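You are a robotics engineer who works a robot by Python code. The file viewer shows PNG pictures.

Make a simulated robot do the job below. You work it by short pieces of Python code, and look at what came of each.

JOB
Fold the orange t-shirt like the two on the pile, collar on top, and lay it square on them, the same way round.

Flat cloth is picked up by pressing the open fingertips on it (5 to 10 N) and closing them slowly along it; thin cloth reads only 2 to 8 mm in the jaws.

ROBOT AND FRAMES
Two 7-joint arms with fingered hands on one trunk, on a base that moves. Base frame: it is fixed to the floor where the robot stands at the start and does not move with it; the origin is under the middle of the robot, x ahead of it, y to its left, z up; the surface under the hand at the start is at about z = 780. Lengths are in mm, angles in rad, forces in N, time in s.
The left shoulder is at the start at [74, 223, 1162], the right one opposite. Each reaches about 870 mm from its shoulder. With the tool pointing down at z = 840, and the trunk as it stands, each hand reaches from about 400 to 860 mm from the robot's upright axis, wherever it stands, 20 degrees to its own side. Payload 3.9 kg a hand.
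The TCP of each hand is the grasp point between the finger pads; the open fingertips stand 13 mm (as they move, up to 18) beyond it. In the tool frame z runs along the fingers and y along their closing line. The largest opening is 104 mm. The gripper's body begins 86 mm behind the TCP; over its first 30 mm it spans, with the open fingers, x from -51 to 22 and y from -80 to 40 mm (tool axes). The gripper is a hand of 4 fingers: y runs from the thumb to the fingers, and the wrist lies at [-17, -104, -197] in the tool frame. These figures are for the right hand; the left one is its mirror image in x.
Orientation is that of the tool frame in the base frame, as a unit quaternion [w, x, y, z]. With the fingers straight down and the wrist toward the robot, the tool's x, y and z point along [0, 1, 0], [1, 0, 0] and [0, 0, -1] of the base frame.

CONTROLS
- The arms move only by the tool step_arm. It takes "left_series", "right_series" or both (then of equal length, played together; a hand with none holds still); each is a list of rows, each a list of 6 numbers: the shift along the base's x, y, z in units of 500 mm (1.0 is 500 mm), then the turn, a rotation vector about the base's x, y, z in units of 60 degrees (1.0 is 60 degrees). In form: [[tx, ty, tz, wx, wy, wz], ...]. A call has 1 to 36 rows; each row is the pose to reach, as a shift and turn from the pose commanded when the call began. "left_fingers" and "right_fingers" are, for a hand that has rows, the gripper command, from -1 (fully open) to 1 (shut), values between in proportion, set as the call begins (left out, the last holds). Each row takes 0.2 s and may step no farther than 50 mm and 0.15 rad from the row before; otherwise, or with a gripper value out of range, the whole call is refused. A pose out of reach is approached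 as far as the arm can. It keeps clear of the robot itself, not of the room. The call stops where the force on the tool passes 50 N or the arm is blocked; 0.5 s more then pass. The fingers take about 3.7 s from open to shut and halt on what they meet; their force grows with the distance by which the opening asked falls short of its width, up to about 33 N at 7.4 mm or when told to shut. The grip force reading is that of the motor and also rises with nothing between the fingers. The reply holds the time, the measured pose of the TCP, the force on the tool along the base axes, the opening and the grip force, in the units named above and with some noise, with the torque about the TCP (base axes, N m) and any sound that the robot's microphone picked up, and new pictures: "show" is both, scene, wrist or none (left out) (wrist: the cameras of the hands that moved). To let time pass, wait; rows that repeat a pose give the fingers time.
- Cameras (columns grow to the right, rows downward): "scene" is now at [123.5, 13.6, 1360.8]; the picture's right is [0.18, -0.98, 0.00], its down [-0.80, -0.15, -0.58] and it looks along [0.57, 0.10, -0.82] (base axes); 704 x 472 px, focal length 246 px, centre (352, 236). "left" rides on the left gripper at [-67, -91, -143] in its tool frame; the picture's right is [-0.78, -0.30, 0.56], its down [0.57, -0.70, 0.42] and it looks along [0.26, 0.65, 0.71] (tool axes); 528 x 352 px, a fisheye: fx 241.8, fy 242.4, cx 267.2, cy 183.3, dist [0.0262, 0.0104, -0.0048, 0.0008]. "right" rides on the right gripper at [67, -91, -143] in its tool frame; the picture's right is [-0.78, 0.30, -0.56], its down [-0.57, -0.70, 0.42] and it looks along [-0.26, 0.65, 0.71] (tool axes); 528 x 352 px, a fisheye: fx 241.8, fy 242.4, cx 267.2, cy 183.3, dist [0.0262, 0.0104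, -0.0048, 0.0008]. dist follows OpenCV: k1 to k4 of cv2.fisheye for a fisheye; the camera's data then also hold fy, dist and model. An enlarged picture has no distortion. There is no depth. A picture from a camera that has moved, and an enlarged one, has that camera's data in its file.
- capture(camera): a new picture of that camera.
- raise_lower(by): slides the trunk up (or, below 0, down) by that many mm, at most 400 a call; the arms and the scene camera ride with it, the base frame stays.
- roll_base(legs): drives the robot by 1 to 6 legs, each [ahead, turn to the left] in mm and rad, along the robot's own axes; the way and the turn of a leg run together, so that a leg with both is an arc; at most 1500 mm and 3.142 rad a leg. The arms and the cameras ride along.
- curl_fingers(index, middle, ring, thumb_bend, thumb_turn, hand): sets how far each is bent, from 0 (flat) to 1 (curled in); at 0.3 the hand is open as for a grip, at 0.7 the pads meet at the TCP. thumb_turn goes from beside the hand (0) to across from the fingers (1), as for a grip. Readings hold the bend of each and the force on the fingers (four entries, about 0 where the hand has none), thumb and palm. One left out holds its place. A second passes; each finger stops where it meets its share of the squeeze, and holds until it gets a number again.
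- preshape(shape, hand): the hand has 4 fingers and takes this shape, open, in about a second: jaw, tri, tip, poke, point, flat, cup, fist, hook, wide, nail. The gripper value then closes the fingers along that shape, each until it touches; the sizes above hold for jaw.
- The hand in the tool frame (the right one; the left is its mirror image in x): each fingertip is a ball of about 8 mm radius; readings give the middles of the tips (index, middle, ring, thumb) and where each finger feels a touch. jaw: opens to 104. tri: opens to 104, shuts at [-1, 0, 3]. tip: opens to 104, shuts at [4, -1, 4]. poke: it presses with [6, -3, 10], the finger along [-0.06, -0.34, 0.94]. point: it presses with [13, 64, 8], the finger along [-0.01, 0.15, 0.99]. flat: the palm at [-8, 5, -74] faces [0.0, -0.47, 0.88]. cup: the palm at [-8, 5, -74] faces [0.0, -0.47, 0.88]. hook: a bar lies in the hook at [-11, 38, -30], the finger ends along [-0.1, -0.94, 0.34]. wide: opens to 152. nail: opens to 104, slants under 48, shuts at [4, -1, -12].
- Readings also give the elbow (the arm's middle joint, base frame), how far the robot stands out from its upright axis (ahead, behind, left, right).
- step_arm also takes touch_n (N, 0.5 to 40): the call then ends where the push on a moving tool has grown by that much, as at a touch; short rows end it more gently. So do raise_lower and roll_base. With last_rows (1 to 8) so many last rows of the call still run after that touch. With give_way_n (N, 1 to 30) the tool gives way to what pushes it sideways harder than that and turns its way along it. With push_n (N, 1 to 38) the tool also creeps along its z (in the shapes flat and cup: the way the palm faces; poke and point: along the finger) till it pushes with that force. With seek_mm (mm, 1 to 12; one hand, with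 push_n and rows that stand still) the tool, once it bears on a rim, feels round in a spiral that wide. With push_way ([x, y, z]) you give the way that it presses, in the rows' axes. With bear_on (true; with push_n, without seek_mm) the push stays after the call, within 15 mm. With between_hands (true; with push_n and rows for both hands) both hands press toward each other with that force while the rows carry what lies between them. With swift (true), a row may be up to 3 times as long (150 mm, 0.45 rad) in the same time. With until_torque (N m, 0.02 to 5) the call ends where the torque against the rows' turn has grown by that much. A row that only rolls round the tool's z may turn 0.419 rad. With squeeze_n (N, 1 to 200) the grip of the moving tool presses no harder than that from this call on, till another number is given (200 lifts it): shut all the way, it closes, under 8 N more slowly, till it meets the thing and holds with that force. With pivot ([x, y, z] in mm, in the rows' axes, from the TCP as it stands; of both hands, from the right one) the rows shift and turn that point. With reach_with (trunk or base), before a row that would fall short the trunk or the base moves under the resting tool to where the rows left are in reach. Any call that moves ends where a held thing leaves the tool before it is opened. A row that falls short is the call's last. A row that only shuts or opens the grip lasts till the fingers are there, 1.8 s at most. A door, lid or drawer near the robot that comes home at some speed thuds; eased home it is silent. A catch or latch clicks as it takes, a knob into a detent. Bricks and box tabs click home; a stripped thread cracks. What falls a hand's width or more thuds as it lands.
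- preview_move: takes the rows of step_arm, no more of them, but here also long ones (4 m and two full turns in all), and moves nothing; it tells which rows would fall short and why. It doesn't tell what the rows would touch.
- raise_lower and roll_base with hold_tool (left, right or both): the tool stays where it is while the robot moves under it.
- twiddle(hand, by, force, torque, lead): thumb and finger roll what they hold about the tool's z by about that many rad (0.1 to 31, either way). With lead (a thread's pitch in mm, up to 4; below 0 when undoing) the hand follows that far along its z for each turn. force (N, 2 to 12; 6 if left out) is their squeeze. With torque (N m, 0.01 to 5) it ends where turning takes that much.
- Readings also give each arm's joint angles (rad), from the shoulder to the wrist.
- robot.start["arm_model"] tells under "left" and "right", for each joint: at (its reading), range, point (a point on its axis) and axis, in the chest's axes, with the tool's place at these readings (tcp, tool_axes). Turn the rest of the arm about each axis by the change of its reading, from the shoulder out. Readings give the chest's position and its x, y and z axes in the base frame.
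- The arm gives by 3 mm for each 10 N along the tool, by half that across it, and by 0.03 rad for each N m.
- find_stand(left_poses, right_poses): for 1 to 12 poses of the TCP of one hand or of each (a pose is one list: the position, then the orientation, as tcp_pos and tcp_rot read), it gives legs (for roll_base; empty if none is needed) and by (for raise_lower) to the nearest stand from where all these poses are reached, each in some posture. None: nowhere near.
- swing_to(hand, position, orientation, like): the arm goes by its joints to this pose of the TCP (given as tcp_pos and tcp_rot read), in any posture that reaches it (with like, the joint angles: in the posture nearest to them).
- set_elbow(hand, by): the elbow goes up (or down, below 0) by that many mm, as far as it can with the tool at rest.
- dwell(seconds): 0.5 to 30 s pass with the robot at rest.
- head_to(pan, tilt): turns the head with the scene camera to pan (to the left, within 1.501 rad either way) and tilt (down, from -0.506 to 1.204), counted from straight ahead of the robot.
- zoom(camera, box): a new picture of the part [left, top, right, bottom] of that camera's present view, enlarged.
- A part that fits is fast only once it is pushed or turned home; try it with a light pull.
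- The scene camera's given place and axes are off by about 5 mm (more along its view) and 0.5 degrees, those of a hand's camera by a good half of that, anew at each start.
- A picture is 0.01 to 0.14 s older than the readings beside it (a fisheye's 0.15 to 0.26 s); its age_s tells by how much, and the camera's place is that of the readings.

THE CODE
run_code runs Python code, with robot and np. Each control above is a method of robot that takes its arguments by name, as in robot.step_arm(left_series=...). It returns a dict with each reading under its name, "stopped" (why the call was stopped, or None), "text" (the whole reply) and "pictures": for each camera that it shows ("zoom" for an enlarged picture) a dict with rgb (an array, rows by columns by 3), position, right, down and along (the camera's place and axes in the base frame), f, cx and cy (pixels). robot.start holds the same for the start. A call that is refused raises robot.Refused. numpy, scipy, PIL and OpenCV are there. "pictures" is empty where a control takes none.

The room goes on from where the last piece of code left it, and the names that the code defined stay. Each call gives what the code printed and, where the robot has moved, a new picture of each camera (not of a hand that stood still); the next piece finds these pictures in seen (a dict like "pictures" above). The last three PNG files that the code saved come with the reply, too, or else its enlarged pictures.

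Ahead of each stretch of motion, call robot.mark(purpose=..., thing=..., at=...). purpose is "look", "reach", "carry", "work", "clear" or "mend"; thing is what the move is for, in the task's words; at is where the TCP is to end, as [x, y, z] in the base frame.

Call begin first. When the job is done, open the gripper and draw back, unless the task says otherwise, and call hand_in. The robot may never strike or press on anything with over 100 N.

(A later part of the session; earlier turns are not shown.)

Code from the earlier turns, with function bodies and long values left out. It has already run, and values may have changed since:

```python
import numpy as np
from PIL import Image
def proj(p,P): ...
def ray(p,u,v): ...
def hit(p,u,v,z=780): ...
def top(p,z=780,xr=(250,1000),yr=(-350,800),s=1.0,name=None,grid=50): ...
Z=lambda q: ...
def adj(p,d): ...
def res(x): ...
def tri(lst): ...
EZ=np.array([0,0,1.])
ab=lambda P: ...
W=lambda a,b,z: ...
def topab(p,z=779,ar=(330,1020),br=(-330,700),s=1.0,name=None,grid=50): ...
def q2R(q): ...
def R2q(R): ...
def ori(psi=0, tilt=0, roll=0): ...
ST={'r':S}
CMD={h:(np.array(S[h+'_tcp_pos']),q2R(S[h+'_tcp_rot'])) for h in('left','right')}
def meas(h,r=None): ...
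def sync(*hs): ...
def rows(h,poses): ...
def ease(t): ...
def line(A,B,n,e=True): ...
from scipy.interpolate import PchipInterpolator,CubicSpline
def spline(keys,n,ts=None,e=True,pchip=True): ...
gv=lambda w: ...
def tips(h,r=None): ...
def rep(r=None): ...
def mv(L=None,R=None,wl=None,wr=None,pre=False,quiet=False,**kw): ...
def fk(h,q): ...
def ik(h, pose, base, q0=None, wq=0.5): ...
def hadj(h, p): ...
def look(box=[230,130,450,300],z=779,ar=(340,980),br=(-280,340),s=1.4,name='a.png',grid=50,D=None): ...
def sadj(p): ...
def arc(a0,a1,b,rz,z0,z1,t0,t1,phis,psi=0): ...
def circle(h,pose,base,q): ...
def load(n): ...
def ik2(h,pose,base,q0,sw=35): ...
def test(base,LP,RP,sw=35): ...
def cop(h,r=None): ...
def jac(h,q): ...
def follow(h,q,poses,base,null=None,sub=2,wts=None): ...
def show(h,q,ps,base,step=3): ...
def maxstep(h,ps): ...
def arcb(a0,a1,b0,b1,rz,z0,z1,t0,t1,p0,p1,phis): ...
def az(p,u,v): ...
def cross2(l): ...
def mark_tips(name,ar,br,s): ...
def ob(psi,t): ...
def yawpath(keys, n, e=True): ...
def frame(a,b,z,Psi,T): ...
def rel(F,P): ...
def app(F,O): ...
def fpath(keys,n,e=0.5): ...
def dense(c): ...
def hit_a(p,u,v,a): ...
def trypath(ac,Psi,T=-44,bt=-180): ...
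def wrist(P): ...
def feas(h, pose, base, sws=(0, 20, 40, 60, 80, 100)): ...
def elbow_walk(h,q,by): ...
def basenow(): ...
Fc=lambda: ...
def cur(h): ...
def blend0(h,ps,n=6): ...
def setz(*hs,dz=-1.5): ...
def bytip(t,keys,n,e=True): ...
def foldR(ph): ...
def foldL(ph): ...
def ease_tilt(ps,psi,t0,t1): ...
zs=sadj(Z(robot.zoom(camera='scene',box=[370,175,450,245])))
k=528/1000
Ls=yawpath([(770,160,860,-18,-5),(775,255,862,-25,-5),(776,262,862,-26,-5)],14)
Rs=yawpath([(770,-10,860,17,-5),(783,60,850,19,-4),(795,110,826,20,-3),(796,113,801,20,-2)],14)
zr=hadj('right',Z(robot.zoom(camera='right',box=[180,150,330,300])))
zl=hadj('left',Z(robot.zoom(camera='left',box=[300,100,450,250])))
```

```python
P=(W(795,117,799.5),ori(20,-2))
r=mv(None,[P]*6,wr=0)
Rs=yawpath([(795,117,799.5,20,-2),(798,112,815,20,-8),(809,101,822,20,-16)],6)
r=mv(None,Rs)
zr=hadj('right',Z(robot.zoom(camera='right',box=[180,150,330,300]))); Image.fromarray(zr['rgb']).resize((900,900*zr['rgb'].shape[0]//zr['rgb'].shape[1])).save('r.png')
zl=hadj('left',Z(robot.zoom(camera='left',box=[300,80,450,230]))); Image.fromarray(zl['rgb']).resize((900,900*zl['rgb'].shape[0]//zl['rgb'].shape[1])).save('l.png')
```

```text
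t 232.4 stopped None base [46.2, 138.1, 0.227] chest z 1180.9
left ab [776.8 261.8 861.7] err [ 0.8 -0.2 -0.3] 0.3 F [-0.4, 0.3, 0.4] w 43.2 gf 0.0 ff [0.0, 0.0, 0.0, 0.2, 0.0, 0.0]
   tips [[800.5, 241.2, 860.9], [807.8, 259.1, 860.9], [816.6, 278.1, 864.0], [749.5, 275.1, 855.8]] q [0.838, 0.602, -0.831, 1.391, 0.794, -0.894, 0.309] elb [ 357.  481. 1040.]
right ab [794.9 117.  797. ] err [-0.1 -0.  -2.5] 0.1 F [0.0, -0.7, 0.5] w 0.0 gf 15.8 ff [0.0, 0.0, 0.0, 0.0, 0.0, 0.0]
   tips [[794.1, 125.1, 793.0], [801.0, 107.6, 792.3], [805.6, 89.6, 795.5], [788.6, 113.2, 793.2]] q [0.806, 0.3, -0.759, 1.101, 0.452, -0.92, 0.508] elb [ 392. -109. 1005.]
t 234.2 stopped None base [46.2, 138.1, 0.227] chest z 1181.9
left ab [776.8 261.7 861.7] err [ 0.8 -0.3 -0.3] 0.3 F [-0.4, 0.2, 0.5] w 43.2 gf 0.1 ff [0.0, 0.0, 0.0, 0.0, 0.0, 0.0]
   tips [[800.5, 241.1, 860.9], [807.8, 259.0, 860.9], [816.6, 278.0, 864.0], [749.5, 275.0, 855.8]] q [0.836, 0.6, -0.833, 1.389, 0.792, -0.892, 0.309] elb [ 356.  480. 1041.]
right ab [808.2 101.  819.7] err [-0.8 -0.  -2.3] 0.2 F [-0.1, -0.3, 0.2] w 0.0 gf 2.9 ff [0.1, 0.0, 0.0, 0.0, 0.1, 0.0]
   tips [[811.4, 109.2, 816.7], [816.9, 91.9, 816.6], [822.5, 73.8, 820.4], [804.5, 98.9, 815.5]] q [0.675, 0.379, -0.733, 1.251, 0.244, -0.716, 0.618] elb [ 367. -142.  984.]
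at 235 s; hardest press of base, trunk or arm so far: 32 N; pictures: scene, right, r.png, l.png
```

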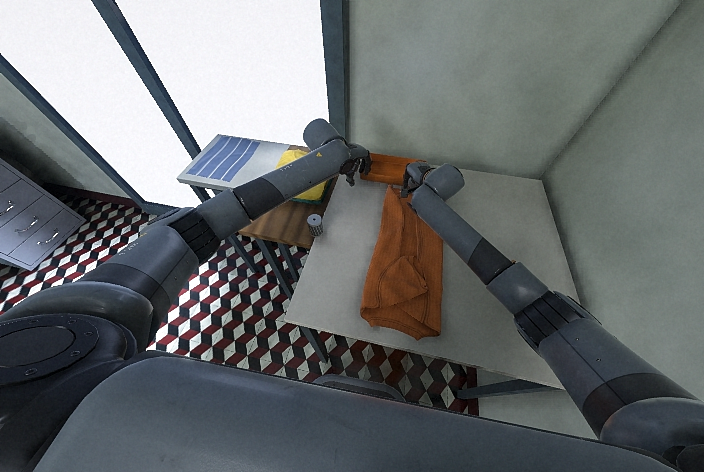

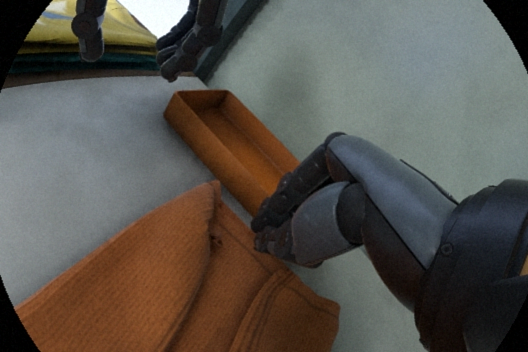

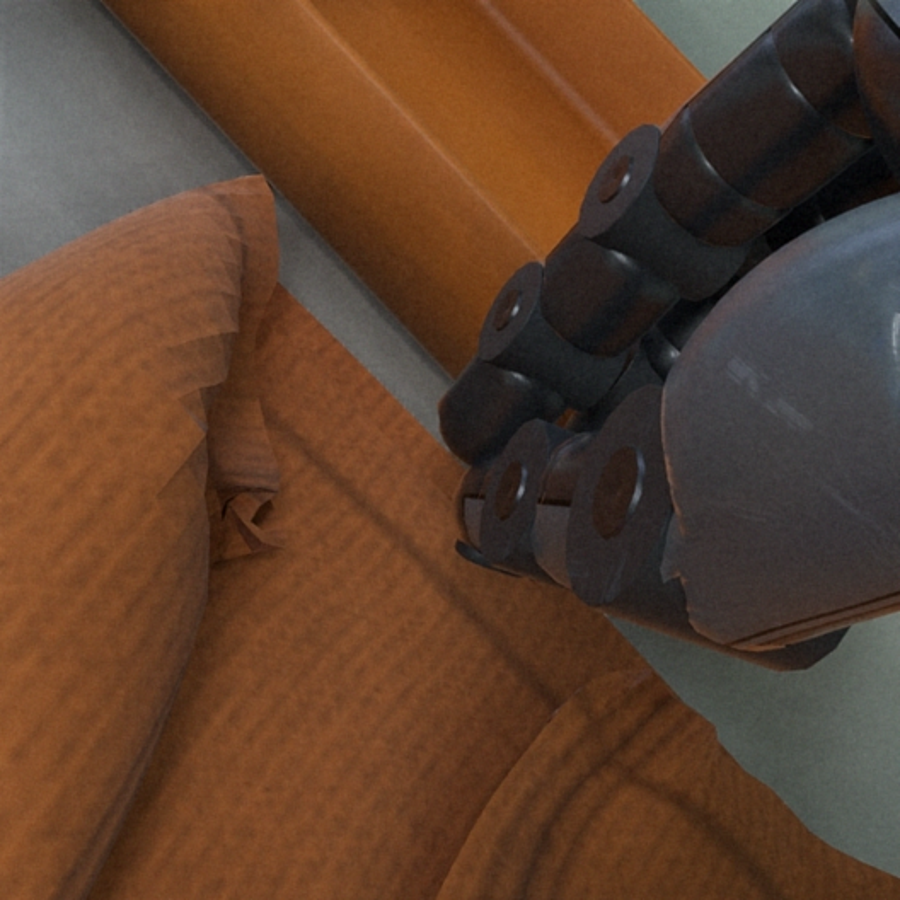

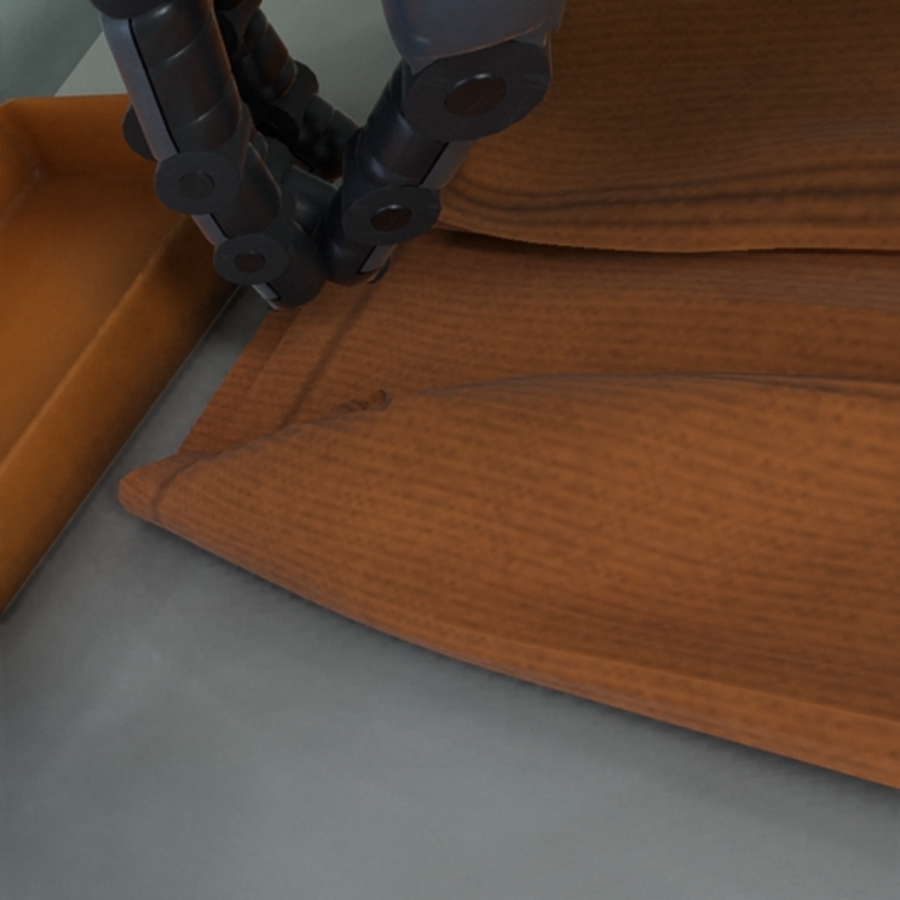

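```python
qL=ST['r']['left_joint angles']; qR=ST['r']['right_joint angles']; B=basenow(); print(B)
R1=yawpath([(809,101,822,20,-16),(800,70,838,14,-9),(793,16,828,6,-2),(793,10,803,5,-1.5)],14)
L1=yawpath([(776,262,862,-26,-5),(785,200,856,-14,-3),(792,146,835,-5,-2),(792,140,806,-4,-1.5)],14)
q1=show('left',qL,L1,B,7); q2=show('right',qR,R1,B,7)
mv(L1,R1,pre=True)
L2=yawpath([(776,140,796,-4,-1.5),(762,140,845,-6,-3),(700,143,900,-10,-5)],8); R2=yawpath([(776,10,796,5,-1.5),(762,10,845,6,-3),(700,13,900,10,-5)],8)
q1=show('left',q1,L2,B,7); q2=show('right',q2,R2,B,7)
B2=(B[0]-150,B[1]-9,B[2],B[3])
L3=yawpath([(550,134,900,-10,-5),(470,142,865,-10,0),(437,144,812,-10,4),(350,144,812,-10,8)],12); R3=yawpath([(550,4,900,10,-5),(470,12,865,10,0),(437,14,812,10,4),(350,14,812,10,8)],12)
q1=show('left',q1,L3,B2,4); q2=show('right',q2,R3,B2,4)
```

```text
(np.float64(69.1844083959199), np.float64(128.18033248087076), np.float64(3.4119153399597604), np.float64(1181.9))
  l 0 [777. 256. 862.] [ 0.84  0.59 -0.84  1.38  0.77 -0.9   0.34] elb [ 359.  476. 1040.] wr [ 675.  322. 1049.] 0.0
  l 7 [788. 180. 852.] [ 0.93  0.34 -0.91  1.2   0.49 -1.02  0.73] elb [ 383.  404. 1035.] wr [ 679.  217. 1044.] 0.0
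  l 13 [792. 140. 806.] [ 0.98  0.15 -0.98  0.92  0.39 -0.96  0.9 ] elb [ 388.  347. 1034.] wr [ 684.  164. 1000.] 0.0
  min elbow b 347 max err 0.0 min j2 0.15 min j6 -1.03
  r 0 [808.  98. 825.] [ 0.68  0.39 -0.73  1.27  0.26 -0.75  0.62] elb [ 368. -144.  986.] wr [670.  32. 988.] 0.0
  r 7 [796.  43. 836.] [ 0.69  0.45 -0.67  1.34  0.35 -1.02  0.65] elb [ 373. -160.  996.] wr [ 679.    6. 1022.] 0.0
  r 13 [793.  10. 803.] [ 0.67  0.45 -0.66  1.27  0.35 -1.02  0.68] elb [ 368. -163.  992.] wr [685. -16. 997.] 0.0
  min elbow b -166 max err 0.0 min j2 0.39 min j6 -1.07
every row is in reach
left fingertips at the last pose, as now bent (base frame): [[790.0, 261.0, 803.0], [787.0, 281.0, 803.0], [786.0, 302.0, 806.0], [728.0, 265.0, 802.0]]
right fingertips at the last pose, as now bent (base frame): [[783.0, 148.0, 797.0], [787.0, 130.0, 797.0], [792.0, 112.0, 800.0], [775.0, 138.0, 798.0]]
  l 0 [774. 140. 808.] [ 0.92  0.2  -0.98  1.06  0.35 -1.01  0.93] elb [ 379.  365. 1022.] wr [ 665.  165. 1001.] 0.0
  l 7 [700. 143. 900.] [ 0.79  0.42 -0.91  1.67  0.32 -1.29  0.91] elb [ 355.  433. 1009.] wr [ 584.  181. 1087.] 0.0
  l 7 [700. 143. 900.] [ 0.79  0.42 -0.91  1.67  0.32 -1.29  0.91] elb [ 355.  433. 1009.] wr [ 584.  181. 1087.] 0.0
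  min elbow b 365 max err 0.0 min j2 0.2 min j6 -1.29
  r 0 [774.  10. 808.] [ 0.62  0.48 -0.65  1.39  0.33 -1.07  0.71] elb [ 355. -176.  984.] wr [ 665.  -17. 1002.] 0.0
  r 7 [700.  13. 900.] [ 0.47  0.63 -0.56  1.9   0.35 -1.3   0.7 ] elb [ 318. -225.  981.] wr [ 584.  -25. 1087.] 0.0
  r 7 [700.  13. 900.] [ 0.47  0.63 -0.56  1.9   0.35 -1.3   0.7 ] elb [ 318. -225.  981.] wr [ 584.  -25. 1087.] 0.0
  min elbow b -225 max err 0.0 min j2 0.48 min j6 -1.3
  l 0 [536. 135. 898.] [ 0.77  0.43 -0.91  1.71  0.32 -1.32  0.92] elb [ 200.  430. 1005.] wr [ 422.  173. 1086.] 0.0
  l 4 [466. 142. 861.] [ 0.63  0.49 -0.96  1.9   0.28 -1.4   0.97] elb [165. 450. 981.] wr [ 368.  177. 1058.] 0.0
  l 8 [406. 144. 812.] [ 0.51  0.51 -1.03  1.97  0.24 -1.43  1.01] elb [133. 460. 962.] wr [ 326.  175. 1018.] 0.0
  l 11 [350. 144. 812.] [ 0.43  0.54 -1.07  2.12  0.19 -1.52  1.06] elb [109. 471. 953.] wr [ 278.  174. 1021.] 0.0
  min elbow b 430 max err 0.0 min j2 0.43 min j6 -1.52
  r 0 [536.   5. 898.] [ 0.44  0.64 -0.57  1.94  0.35 -1.32  0.71] elb [ 161. -237.  977.] wr [ 422.  -32. 1086.] 0.0
  r 4 [466.  12. 861.] [ 0.29  0.65 -0.62  2.09  0.28 -1.39  0.77] elb [ 121. -249.  960.] wr [ 368.  -22. 1058.] 0.0
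  r 8 [406.  14. 812.] [ 0.16  0.66 -0.69  2.16  0.23 -1.4   0.81] elb [  82. -256.  950.] wr [ 327.  -17. 1018.] 0.0
  r 11 [350.  14. 812.] [ 0.05  0.7  -0.72  2.3   0.17 -1.46  0.85] elb [  48. -267.  949.] wr [ 278.  -16. 1021.] 0.0
  min elbow b -267 max err 0.0 min j2 0.64 min j6 -1.46
at 235 s; hardest press of base, trunk or arm so far: 32 N; pictures: scene
```

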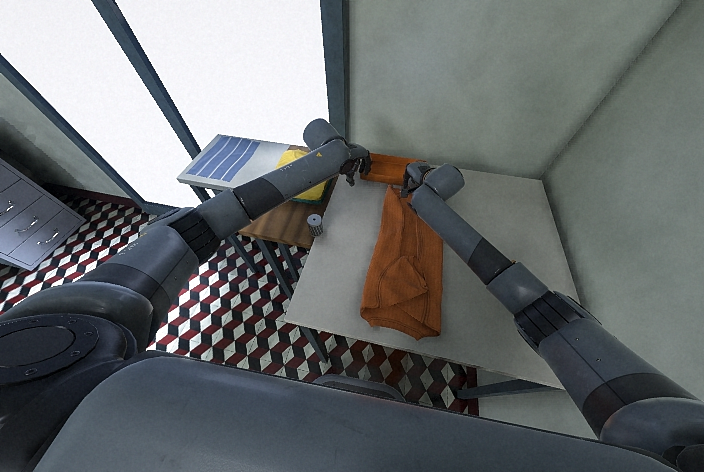

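```python
def ypath(keys,n,e=True):
    # keys: (a,b,z,psi,tilt,roll)
    K=np.array(keys,float); d=np.linalg.norm(np.diff(K[:,:3],axis=0),axis=1)+3*np.abs(np.diff(K[:,3:],axis=0)).sum(1)+1e-3
    f=PchipInterpolator(np.r_[0,np.cumsum(d)]/d.sum(),K); out=[]
    for i in range(1,n+1):
        t=i/n; t=(0.5*ease(t)+0.5*t) if e else t; v=f(t); out.append((W(*v[:3]),ori(*v[3:])))
    return out
def camd(Ls,Rs): return [round(float(np.linalg.norm(l[0]+l[1].apply([-67,-91,-143])-r[0]-r[1].apply([67,-91,-143])))) for l,r in zip(Ls,Rs)]
R1=ypath([(809,101,822,20,-16,0),(800,55,838,22,-9,-1),(794,12,828,24,-2,-3),(793,7,804,24,-1.5,-3)],14)
L1=ypath([(776,262,862,-26,-5,0),(783,205,856,-18,-3,1),(789,147,836,-11,-2,3),(789,141,806,-10,-1.5,3)],14)
print(camd(L1,R1))
q1=show('left',qL,L1,B,13); q2=show('right',qR,R1,B,13)
L2=ypath([(773,144,796,-10,-1.5,3),(760,144,845,-12,-3,3),(700,146,900,-15,-5,3)],8); R2=ypath([(778,0,796,24,-1.5,-3),(764,0,845,22,-3,-3),(704,2,900,18,-5,-3)],8)
print(camd(L2,R2))
q1=show('left',q1,L2,B,7); q2=show('right',q2,R2,B,7)
L3=ypath([(550,137,900,-15,-5,3),(470,145,865,-15,0,3),(437,147,812,-15,4,3),(350,147,812,-15,8,3)],12); R3=ypath([(554,-7,900,18,-5,-3),(474,1,865,16,0,-3),(441,3,812,15,4,-3),(350,3,812,15,8,-3)],12)
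q1=show('left',q1,L3,B2,11); q2=show('right',q2,R3,B2,11)
robot.mark(purpose='reach',thing='orange t-shirt hem',at=W(789,141,797).round().tolist())
r=mv(L1,R1,wl=36,wr=36)
zr=hadj('right',Z(robot.zoom(camera='right',box=[130,100,380,330]))); Image.fromarray(zr['rgb']).resize((800,800*zr['rgb'].shape[0]//zr['rgb'].shape[1])).save('r.png')
zl=hadj('left',Z(robot.zoom(camera='left',box=[150,100,400,330]))); Image.fromarray(zl['rgb']).resize((800,800*zl['rgb'].shape[0]//zl['rgb'].shape[1])).save('l.png')
```

```text
[137, 131, 125, 118, 111, 104, 98, 91, 86, 82, 79, 78, 77, 76]
  l 0 [777. 256. 862.] [ 0.84  0.59 -0.84  1.38  0.78 -0.9   0.33] elb [ 359.  476. 1041.] wr [ 675.  323. 1049.] 0.0
  l 13 [789. 141. 806.] [ 0.95  0.2  -0.95  0.98  0.49 -0.9   0.77] elb [ 385.  363. 1031.] wr [686. 187. 999.] 0.0
  l 13 [789. 141. 806.] [ 0.95  0.2  -0.95  0.98  0.49 -0.9   0.77] elb [ 385.  363. 1031.] wr [686. 187. 999.] 0.0
  min elbow b 363 max err 0.0 min j2 0.2 min j6 -0.97
  r 0 [808.  96. 825.] [ 0.68  0.4  -0.73  1.27  0.28 -0.73  0.6 ] elb [ 368. -147.  987.] wr [671.  28. 987.] 0.0
  r 13 [793.   7. 804.] [ 0.73  0.57 -0.71  1.26  0.78 -0.88  0.25] elb [ 377. -191. 1016.] wr [704. -62. 997.] 0.0
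  r 13 [793.   7. 804.] [ 0.73  0.57 -0.71  1.26  0.78 -0.88  0.25] elb [ 377. -191. 1016.] wr [704. -62. 997.] 0.0
  min elbow b -194 max err 0.0 min j2 0.4 min j6 -0.93
[87, 87, 88, 88, 89, 89, 89, 89]
  l 0 [772. 144. 808.] [ 0.89  0.26 -0.95  1.12  0.44 -0.94  0.8 ] elb [ 376.  382. 1019.] wr [ 668.  191. 1000.] 0.0
  l 7 [700. 146. 900.] [ 0.78  0.46 -0.88  1.69  0.42 -1.2   0.82] elb [ 351.  447. 1011.] wr [ 590.  203. 1086.] 0.0
  l 7 [700. 146. 900.] [ 0.78  0.46 -0.88  1.69  0.42 -1.2   0.82] elb [ 351.  447. 1011.] wr [ 590.  203. 1086.] 0.0
  min elbow b 382 max err 0.0 min j2 0.26 min j6 -1.2
  r 0 [776.  -0. 808.] [ 0.66  0.62 -0.69  1.37  0.75 -0.9   0.3 ] elb [ 363. -207. 1010.] wr [ 686.  -69. 1000.] 0.0
  r 7 [704.   2. 900.] [ 0.49  0.77 -0.57  1.9   0.59 -1.14  0.6 ] elb [ 318. -258. 1007.] wr [ 597.  -61. 1086.] 0.0
  r 7 [704.   2. 900.] [ 0.49  0.77 -0.57  1.9   0.59 -1.14  0.6 ] elb [ 318. -258. 1007.] wr [ 597.  -61. 1086.] 0.0
  min elbow b -258 max err 0.0 min j2 0.62 min j6 -1.14
  l 0 [536. 138. 898.] [ 0.75  0.48 -0.88  1.74  0.42 -1.23  0.84] elb [ 195.  444. 1007.] wr [ 429.  195. 1085.] 0.0
  l 11 [350. 147. 812.] [ 0.41  0.6  -1.04  2.15  0.27 -1.43  0.99] elb [103. 485. 958.] wr [ 283.  193. 1020.] 0.0
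  l 11 [350. 147. 812.] [ 0.41  0.6  -1.04  2.15  0.27 -1.43  0.99] elb [103. 485. 958.] wr [ 283.  193. 1020.] 0.0
  min elbow b 444 max err 0.0 min j2 0.48 min j6 -1.43
  r 0 [541.  -6. 898.] [ 0.46  0.78 -0.57  1.94  0.58 -1.16  0.62] elb [ 161. -271. 1005.] wr [ 436.  -67. 1085.] 0.0
  r 11 [350.   3. 812.] [ 0.06  0.85 -0.7   2.33  0.32 -1.32  0.84] elb [  52. -301.  979.] wr [ 283.  -43. 1020.] 0.0
  r 11 [350.   3. 812.] [ 0.06  0.85 -0.7   2.33  0.32 -1.32  0.84] elb [  52. -301.  979.] wr [ 283.  -43. 1020.] 0.0
  min elbow b -301 max err 0.0 min j2 0.78 min j6 -1.32
t 238.1 stopped None base [46.2, 138.1, 0.227] chest z 1182.0
left ab [789.8 140.2 805.4] err [ 0.8 -0.8 -0.6] 0.1 F [-0.6, 0.6, 0.5] w 34.8 gf 0.0 ff [0.1, 0.0, 0.0, 0.0, 0.1, 0.0]
   tips [[813.4, 127.0, 802.2], [818.2, 146.2, 801.7], [821.2, 167.2, 803.6], [763.9, 145.2, 802.2]] q [0.949, 0.192, -0.937, 0.97, 0.469, -0.897, 0.761] elb [ 384.  360. 1029.]
right ab [792.8   7.  801.7] err [-0.2  0.  -2.3] 0.2 F [0.0, -0.3, 0.4] w 34.8 gf 0.0 ff [0.1, 0.1, 0.0, 0.1, 0.1, 0.0]
   tips [[812.1, 26.2, 799.0], [820.7, 7.9, 797.9], [829.3, -11.2, 799.4], [768.2, -3.2, 798.5]] q [0.717, 0.565, -0.695, 1.257, 0.773, -0.88, 0.248] elb [ 376. -189. 1014.]
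at 238 s; hardest press of base, trunk or arm so far: 32 N; pictures: scene, right, left, r.png, l.png
```

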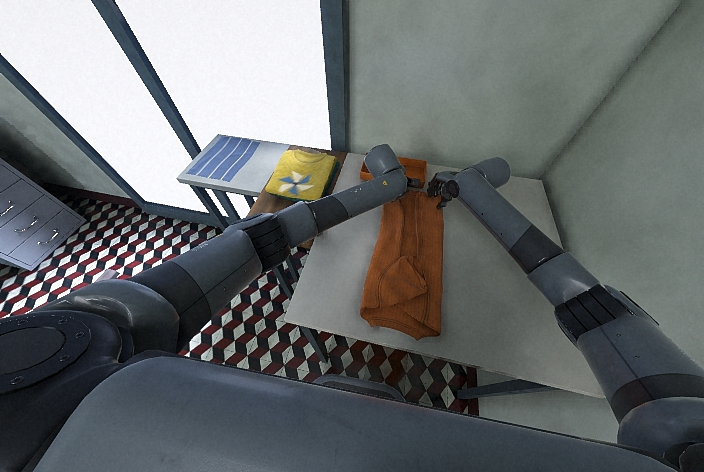

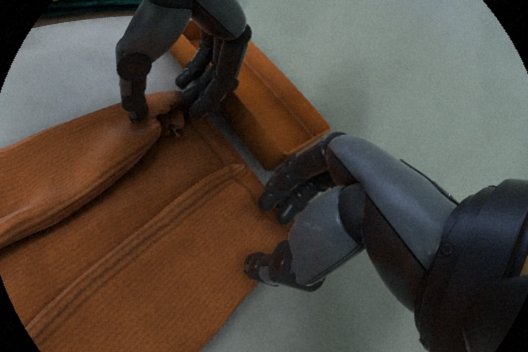

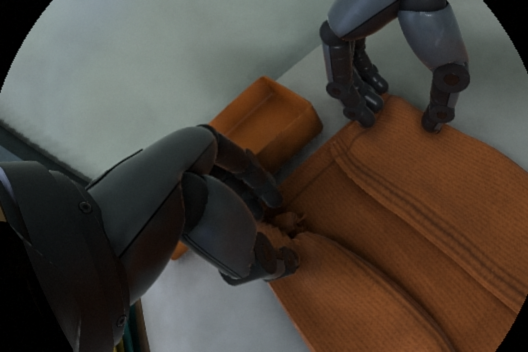

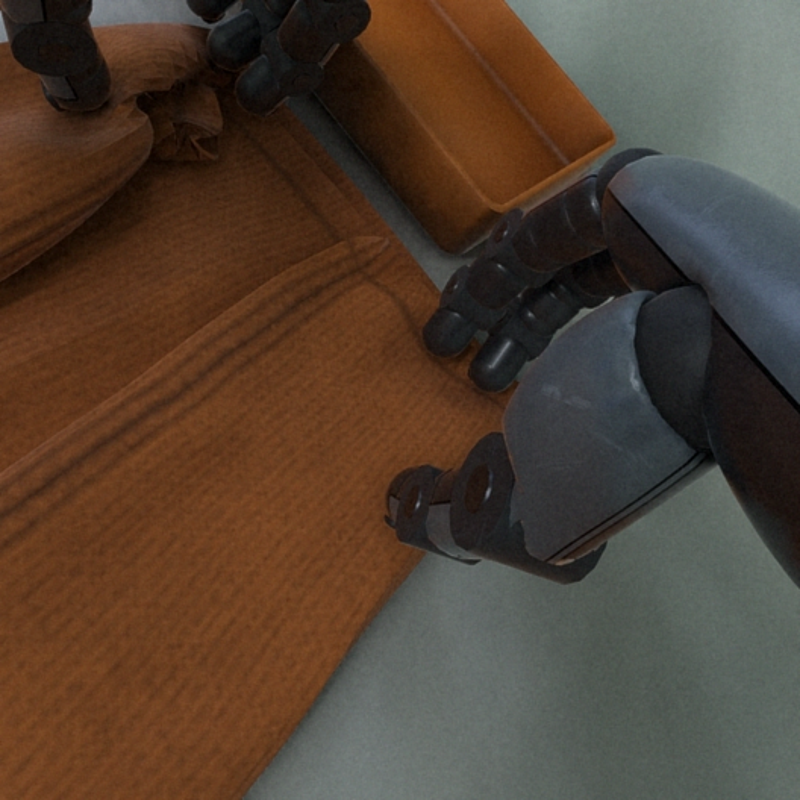

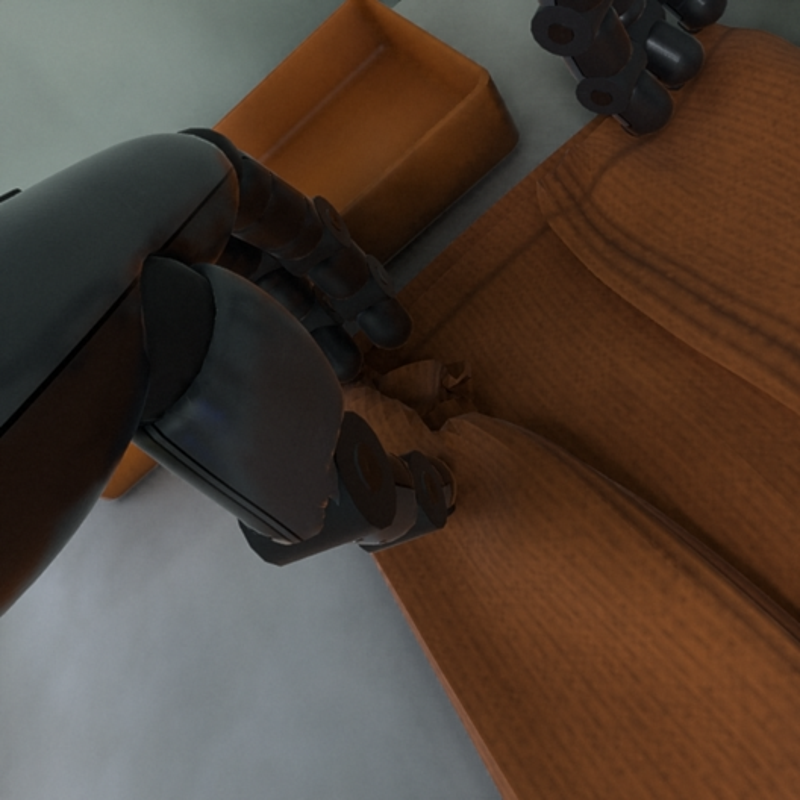

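```python
r=robot.set_elbow(hand='right',by=-50); ST['r']=r; rep(r)
PL,PR=CMD['left'],CMD['right']
PL=(PL[0]-5*EZ,PL[1]); PR=(PR[0]-4*EZ,PR[1])
r=mv([PL]*5,[PR]*5,push_n=7); setz('left','right',dz=-2.5); print(cop('left'),cop('right'))
```

```text
t 239.3 stopped None base [46.2, 138.1, 0.227] chest z 1182.2
left ab [789.9 141.  805.9] err [ 0.9  0.  -0.1] 0.1 F [-0.4, 0.3, 0.3] w 34.8 gf 0.0 ff [0.0, 0.0, 0.1, 0.1, 0.0, 0.0]
   tips [[813.4, 127.8, 802.7], [818.2, 147.0, 802.2], [821.2, 168.1, 804.1], [763.9, 146.0, 802.7]] q [0.949, 0.192, -0.935, 0.972, 0.469, -0.897, 0.761] elb [ 385.  361. 1029.]
right ab [793.4   7.3 801.8] err [ 0.4  0.3 -2.2] 0.3 F [-0.2, -0.3, 0.2] w 34.8 gf 0.1 ff [0.1, 0.0, 0.0, 0.0, 0.0, 0.0]
   tips [[812.6, 26.5, 799.1], [821.2, 8.2, 797.9], [829.9, -10.9, 799.4], [768.8, -2.9, 798.7]] q [0.627, 0.223, -0.211, 1.187, 0.459, -1.068, -0.065] elb [ 358. -113.  971.]
t 240.8 stopped None base [46.2, 138.1, 0.227] chest z 1182.3
left ab [789.2 139.9 798.4] err [ 0.2 -1.1 -2.6] 0.3 F [-0.1, 1.7, 6.4] w 35.3 gf 0.0 ff [0.0, 0.0, 0.0, 0.0, 0.1, 0.0]
   tips [[812.8, 126.7, 795.2], [817.6, 145.9, 794.8], [820.6, 167.0, 796.8], [763.2, 144.9, 795.0]] q [0.948, 0.176, -0.942, 0.937, 0.464, -0.873, 0.759] elb [ 384.  356. 1028.]
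right ab [792.8   7.  795.4] err [-0.2  0.  -4.6] 0.1 F [1.2, -1.0, 7.2] w 35.5 gf 0.0 ff [0.0, 0.0, 0.0, 0.0, 0.0, 0.0]
   tips [[812.1, 26.2, 792.6], [820.7, 7.8, 791.5], [829.3, -11.2, 793.1], [769.1, -3.7, 791.5]] q [0.63, 0.222, -0.22, 1.162, 0.457, -1.047, -0.068] elb [ 360. -112.  972.]
[-13.6  -5.7] [-10.7  -5.3]
at 241 s; hardest press of base, trunk or arm so far: 32 N; pictures: scene, right, left
```

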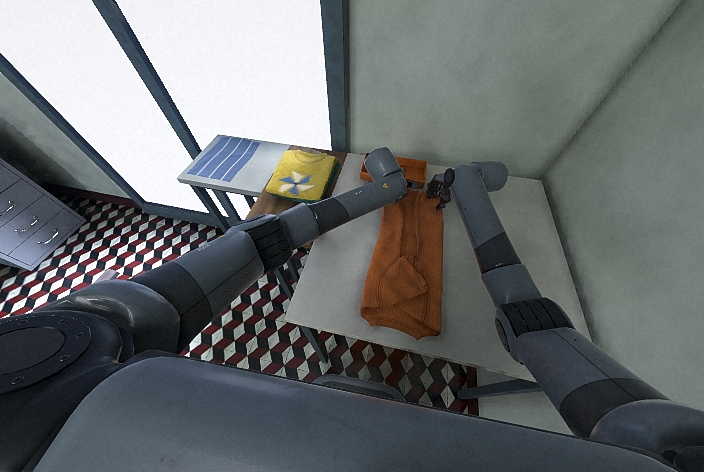

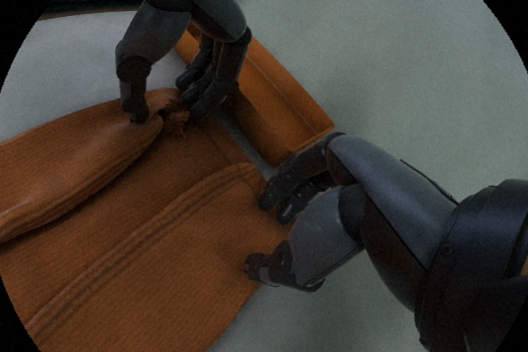

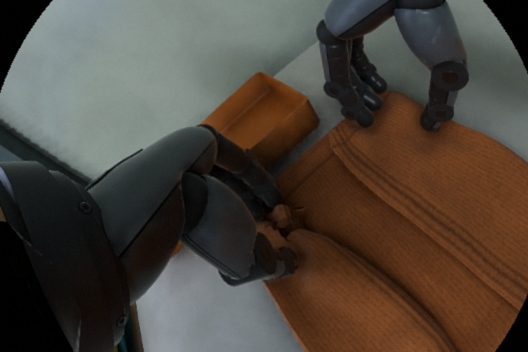

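```python
robot.mark(purpose='work',thing='orange t-shirt hem',at=W(437,146,812).round().tolist())
zl_=ab(CMD['left'][0])[2]; zr_=ab(CMD['right'][0])[2]
Ls=line(CMD['left'],(W(774,141,zl_),ori(-10,0,3)),6,e=False); Rs=line(CMD['right'],(W(778,5,zr_),ori(24,0,-3)),6,e=False)
r=mv(Ls+[Ls[-1]]*2,Rs+[Rs[-1]]*2,wl=0,wr=0,push_n=7); setz('left','right',dz=-3)
zl_=ab(CMD['left'][0])[2]; zr_=ab(CMD['right'][0])[2]
if not r['stopped']:
    Ls=ypath([(774,141,zl_,-10,0,3),(762,142,843,-12,-3,3),(705,144,897,-15,-7,3)],9); Rs=ypath([(778,5,zr_,24,0,-3),(766,5,843,22,-3,-3),(709,6,897,18,-7,-3)],9)
    r=mv(Ls,Rs)
zr=hadj('right',Z(robot.zoom(camera='right',box=[20,60,380,352]))); Image.fromarray(zr['rgb']).resize((900,900*zr['rgb'].shape[0]//zr['rgb'].shape[1])).save('r.png')
zl=hadj('left',Z(robot.zoom(camera='left',box=[150,60,510,352]))); Image.fromarray(zl['rgb']).resize((900,900*zl['rgb'].shape[0]//zl['rgb'].shape[1])).save('l.png')
zs=sadj(Z(robot.zoom(camera='scene',box=[320,150,500,350]))); Image.fromarray(zs['rgb']).resize((1056,708)).save('s.png')
```

```text
t 242.9 stopped None base [46.2, 138.1, 0.227] chest z 1182.3
left ab [774.7 138.1 799. ] err [ 0.7 -2.9  3.1] 0.5 F [0.6, -0.6, 7.0] w 0.0 gf 17.9 ff [0.1, 0.1, 0.1, 0.1, 0.1, 0.1]
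   tips [[778.3, 130.1, 794.1], [784.4, 146.9, 795.6], [780.4, 166.0, 797.6], [762.2, 140.5, 794.8]] q [0.915, 0.201, -0.934, 1.021, 0.463, -0.927, 0.766] elb [ 379.  365. 1022.]
right ab [778.1   6.  795.8] err [0.1 1.  2.9] 0.4 F [0.4, 1.1, 7.4] w 0.0 gf 17.9 ff [0.0, 0.1, 0.1, 0.0, 0.0, 0.1]
   tips [[780.0, 14.7, 791.1], [789.3, -0.9, 791.5], [789.7, -20.4, 793.5], [768.5, 0.6, 791.6]] q [0.59, 0.223, -0.223, 1.234, 0.44, -1.096, -0.051] elb [ 349. -116.  964.]
t 245.2 stopped None base [46.2, 138.1, 0.227] chest z 1181.5
left ab [705.4 143.4 895. ] err [ 0.4 -0.6 -2. ] 0.2 F [-0.4, -0.7, 0.1] w 0.0 gf 18.0 ff [0.0, 0.0, 0.0, 0.0, 0.0, 0.0]
   tips [[708.8, 135.9, 893.0], [715.5, 152.1, 892.0], [713.6, 171.5, 893.5], [693.8, 146.7, 889.3]] q [0.749, 0.438, -0.867, 1.67, 0.367, -1.166, 0.815] elb [ 346.  442. 1002.]
right ab [708.8   6.7 895.2] err [-0.2  0.7 -1.8] 0.4 F [-0.3, 0.8, -0.2] w 0.0 gf 18.0 ff [0.1, 0.0, 0.0, 0.1, 0.0, 0.0]
   tips [[712.1, 15.3, 891.1], [720.3, -1.1, 891.6], [717.7, -20.7, 892.7], [699.2, 2.6, 889.8]] q [0.358, 0.215, -0.197, 1.822, 0.276, -1.337, 0.15] elb [ 290. -129.  926.]
at 245 s; hardest press of base, trunk or arm so far: 32 N; pictures: scene, right, left, r.png, l.png, s.png
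```

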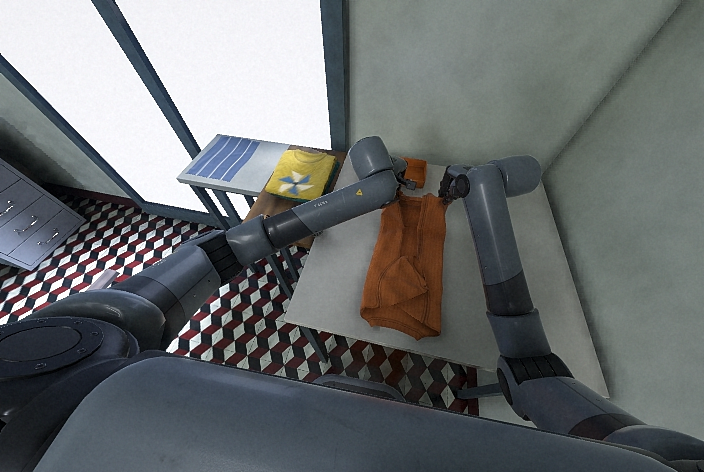

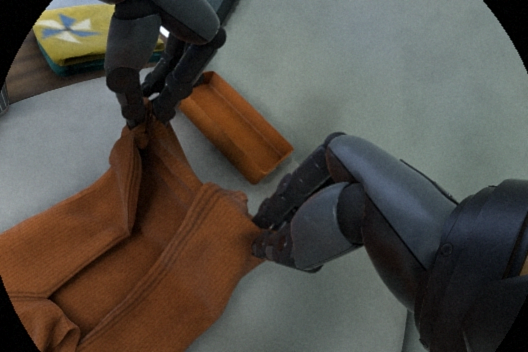

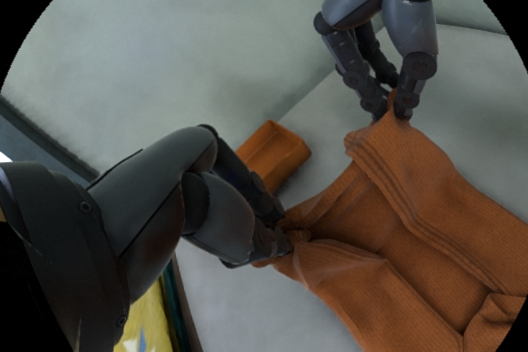

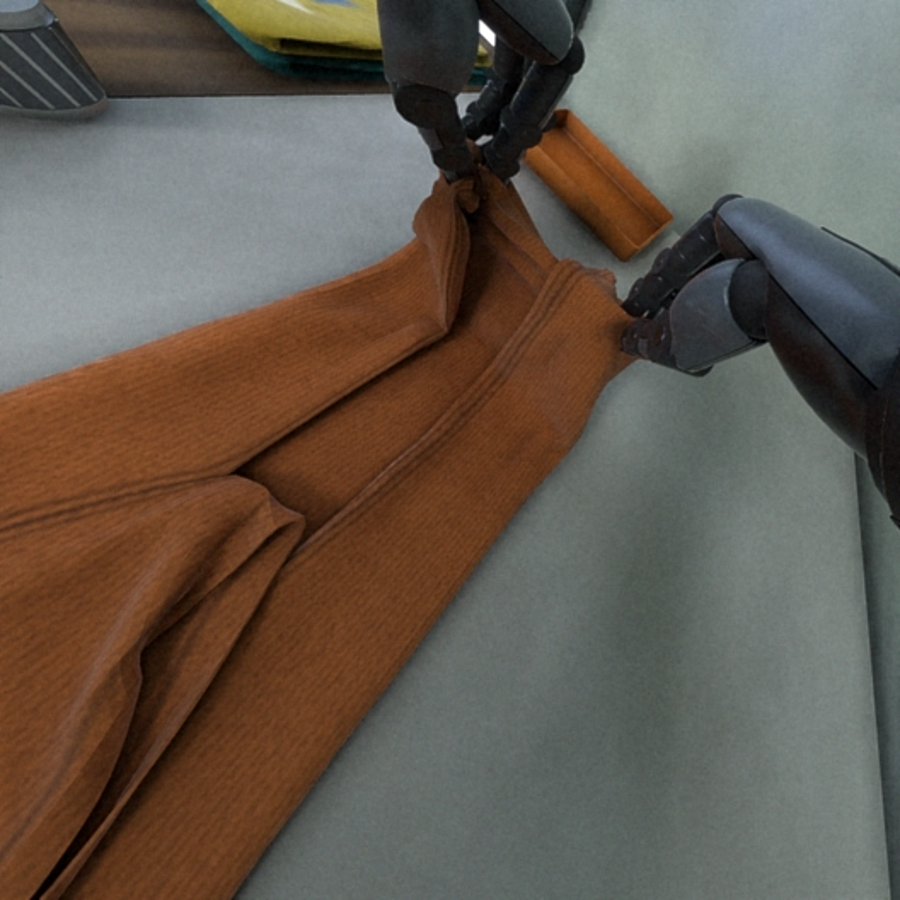

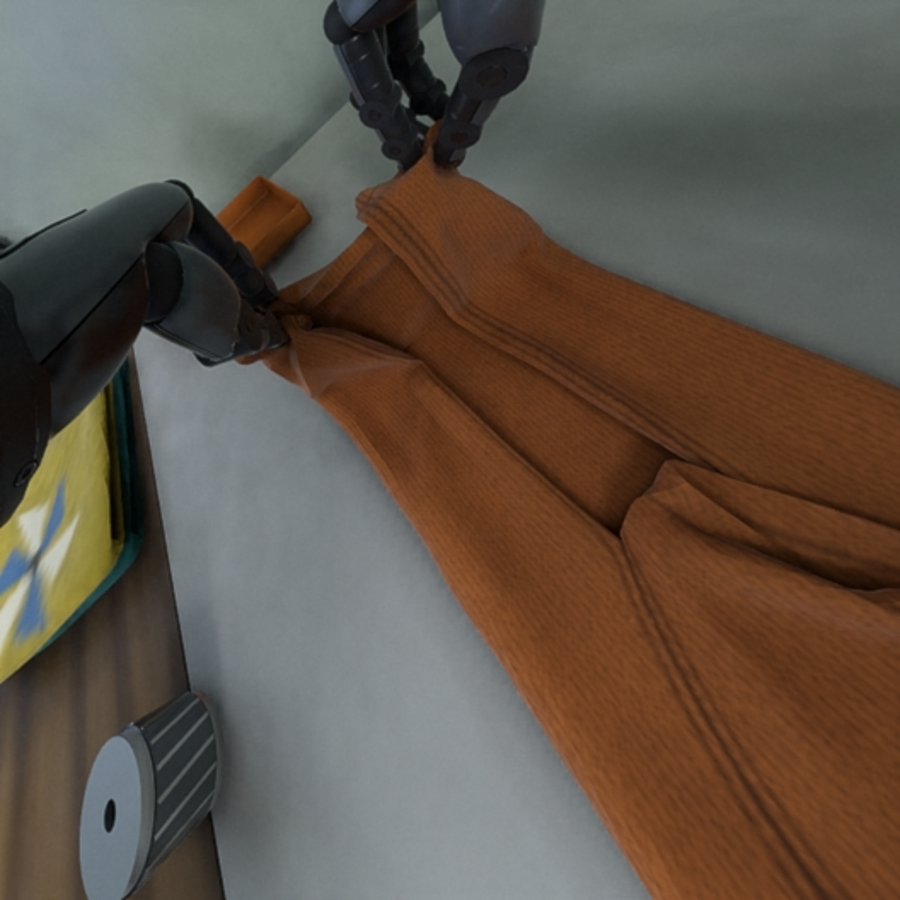

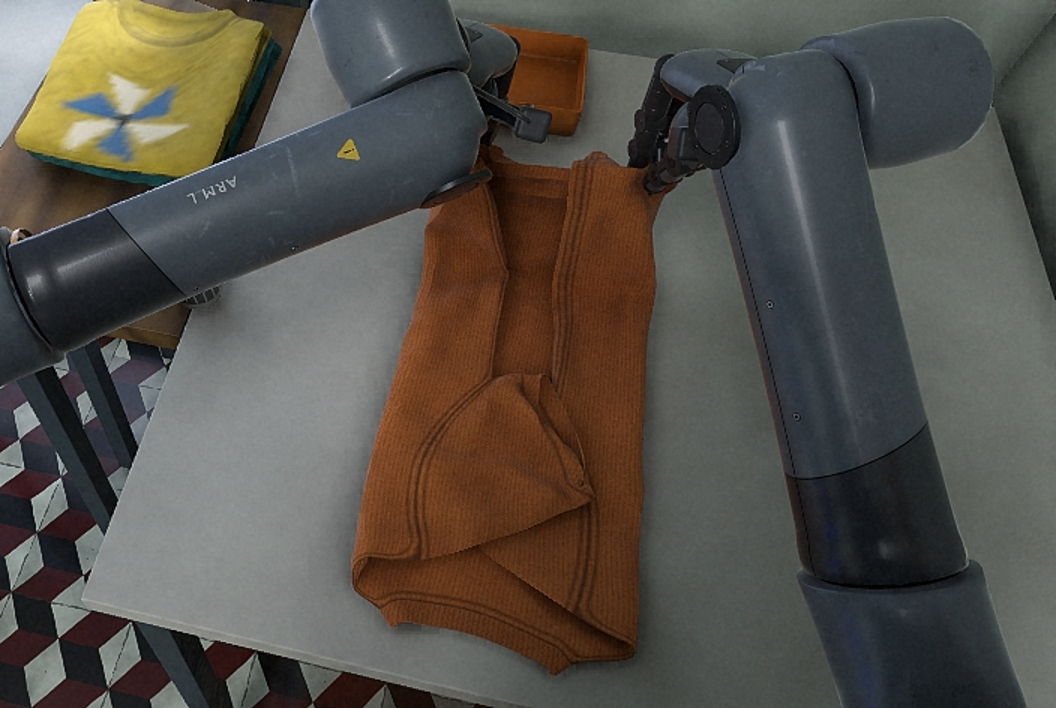

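```python
r=robot.roll_base(legs=[[-150,0.012]]); ST['r']=r; sync(); rep(r); print(basenow(),cur('left'),cur('right'))
zr=hadj('right',Z(robot.zoom(camera='right',box=[20,60,380,352]))); Image.fromarray(zr['rgb']).resize((900,900*zr['rgb'].shape[0]//zr['rgb'].shape[1])).save('r.png')
zl=hadj('left',Z(robot.zoom(camera='left',box=[150,60,510,352]))); Image.fromarray(zl['rgb']).resize((900,900*zl['rgb'].shape[0]//zl['rgb'].shape[1])).save('l.png')
ps_=look(box=[320,150,480,300],z=785,ar=(320,820),br=(-150,300),s=2)
```

```text
t 247.2 stopped None base [-99.6, 99.8, 0.239] chest z 1181.3
left ab [554.8 142.1 895.4] err [0. 0. 0.] 0.0 F [0.1, -0.3, 0.6] w 0.0 gf 17.5 ff [0.0, 0.1, 0.0, 0.0, 0.0, 0.0]
   tips [[558.2, 134.6, 893.4], [564.7, 151.0, 892.4], [562.6, 170.3, 893.9], [543.1, 145.3, 889.7]] q [0.749, 0.438, -0.867, 1.669, 0.367, -1.166, 0.815] elb [ 192.  437. 1002.]
right ab [559.8   5.8 895.6] err [0. 0. 0.] 0.0 F [-0.4, 0.6, 0.1] w 0.0 gf 17.8 ff [0.0, 0.0, 0.1, 0.0, 0.0, 0.0]
   tips [[563.0, 14.4, 891.5], [571.4, -1.9, 892.0], [569.2, -21.5, 893.1], [550.3, 1.5, 890.1]] q [0.354, 0.215, -0.197, 1.824, 0.274, -1.332, 0.148] elb [ 143. -136.  926.]
(np.float64(-81.76464870814677), np.float64(118.43188853359281), np.float64(4.212429594453683), np.float64(1181.3)) ((np.float64(554.8), np.float64(142.1), np.float64(895.4), np.float64(-14.3), np.float64(-7.1)), np.float64(-2.9)) ((np.float64(559.8), np.float64(5.8), np.float64(895.6), np.float64(18.6), np.float64(-7.0)), np.float64(3.1))
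at 248 s; hardest press of base, trunk or arm so far: 32 N; pictures: scene, right, left, r.png, l.png, a.png
```

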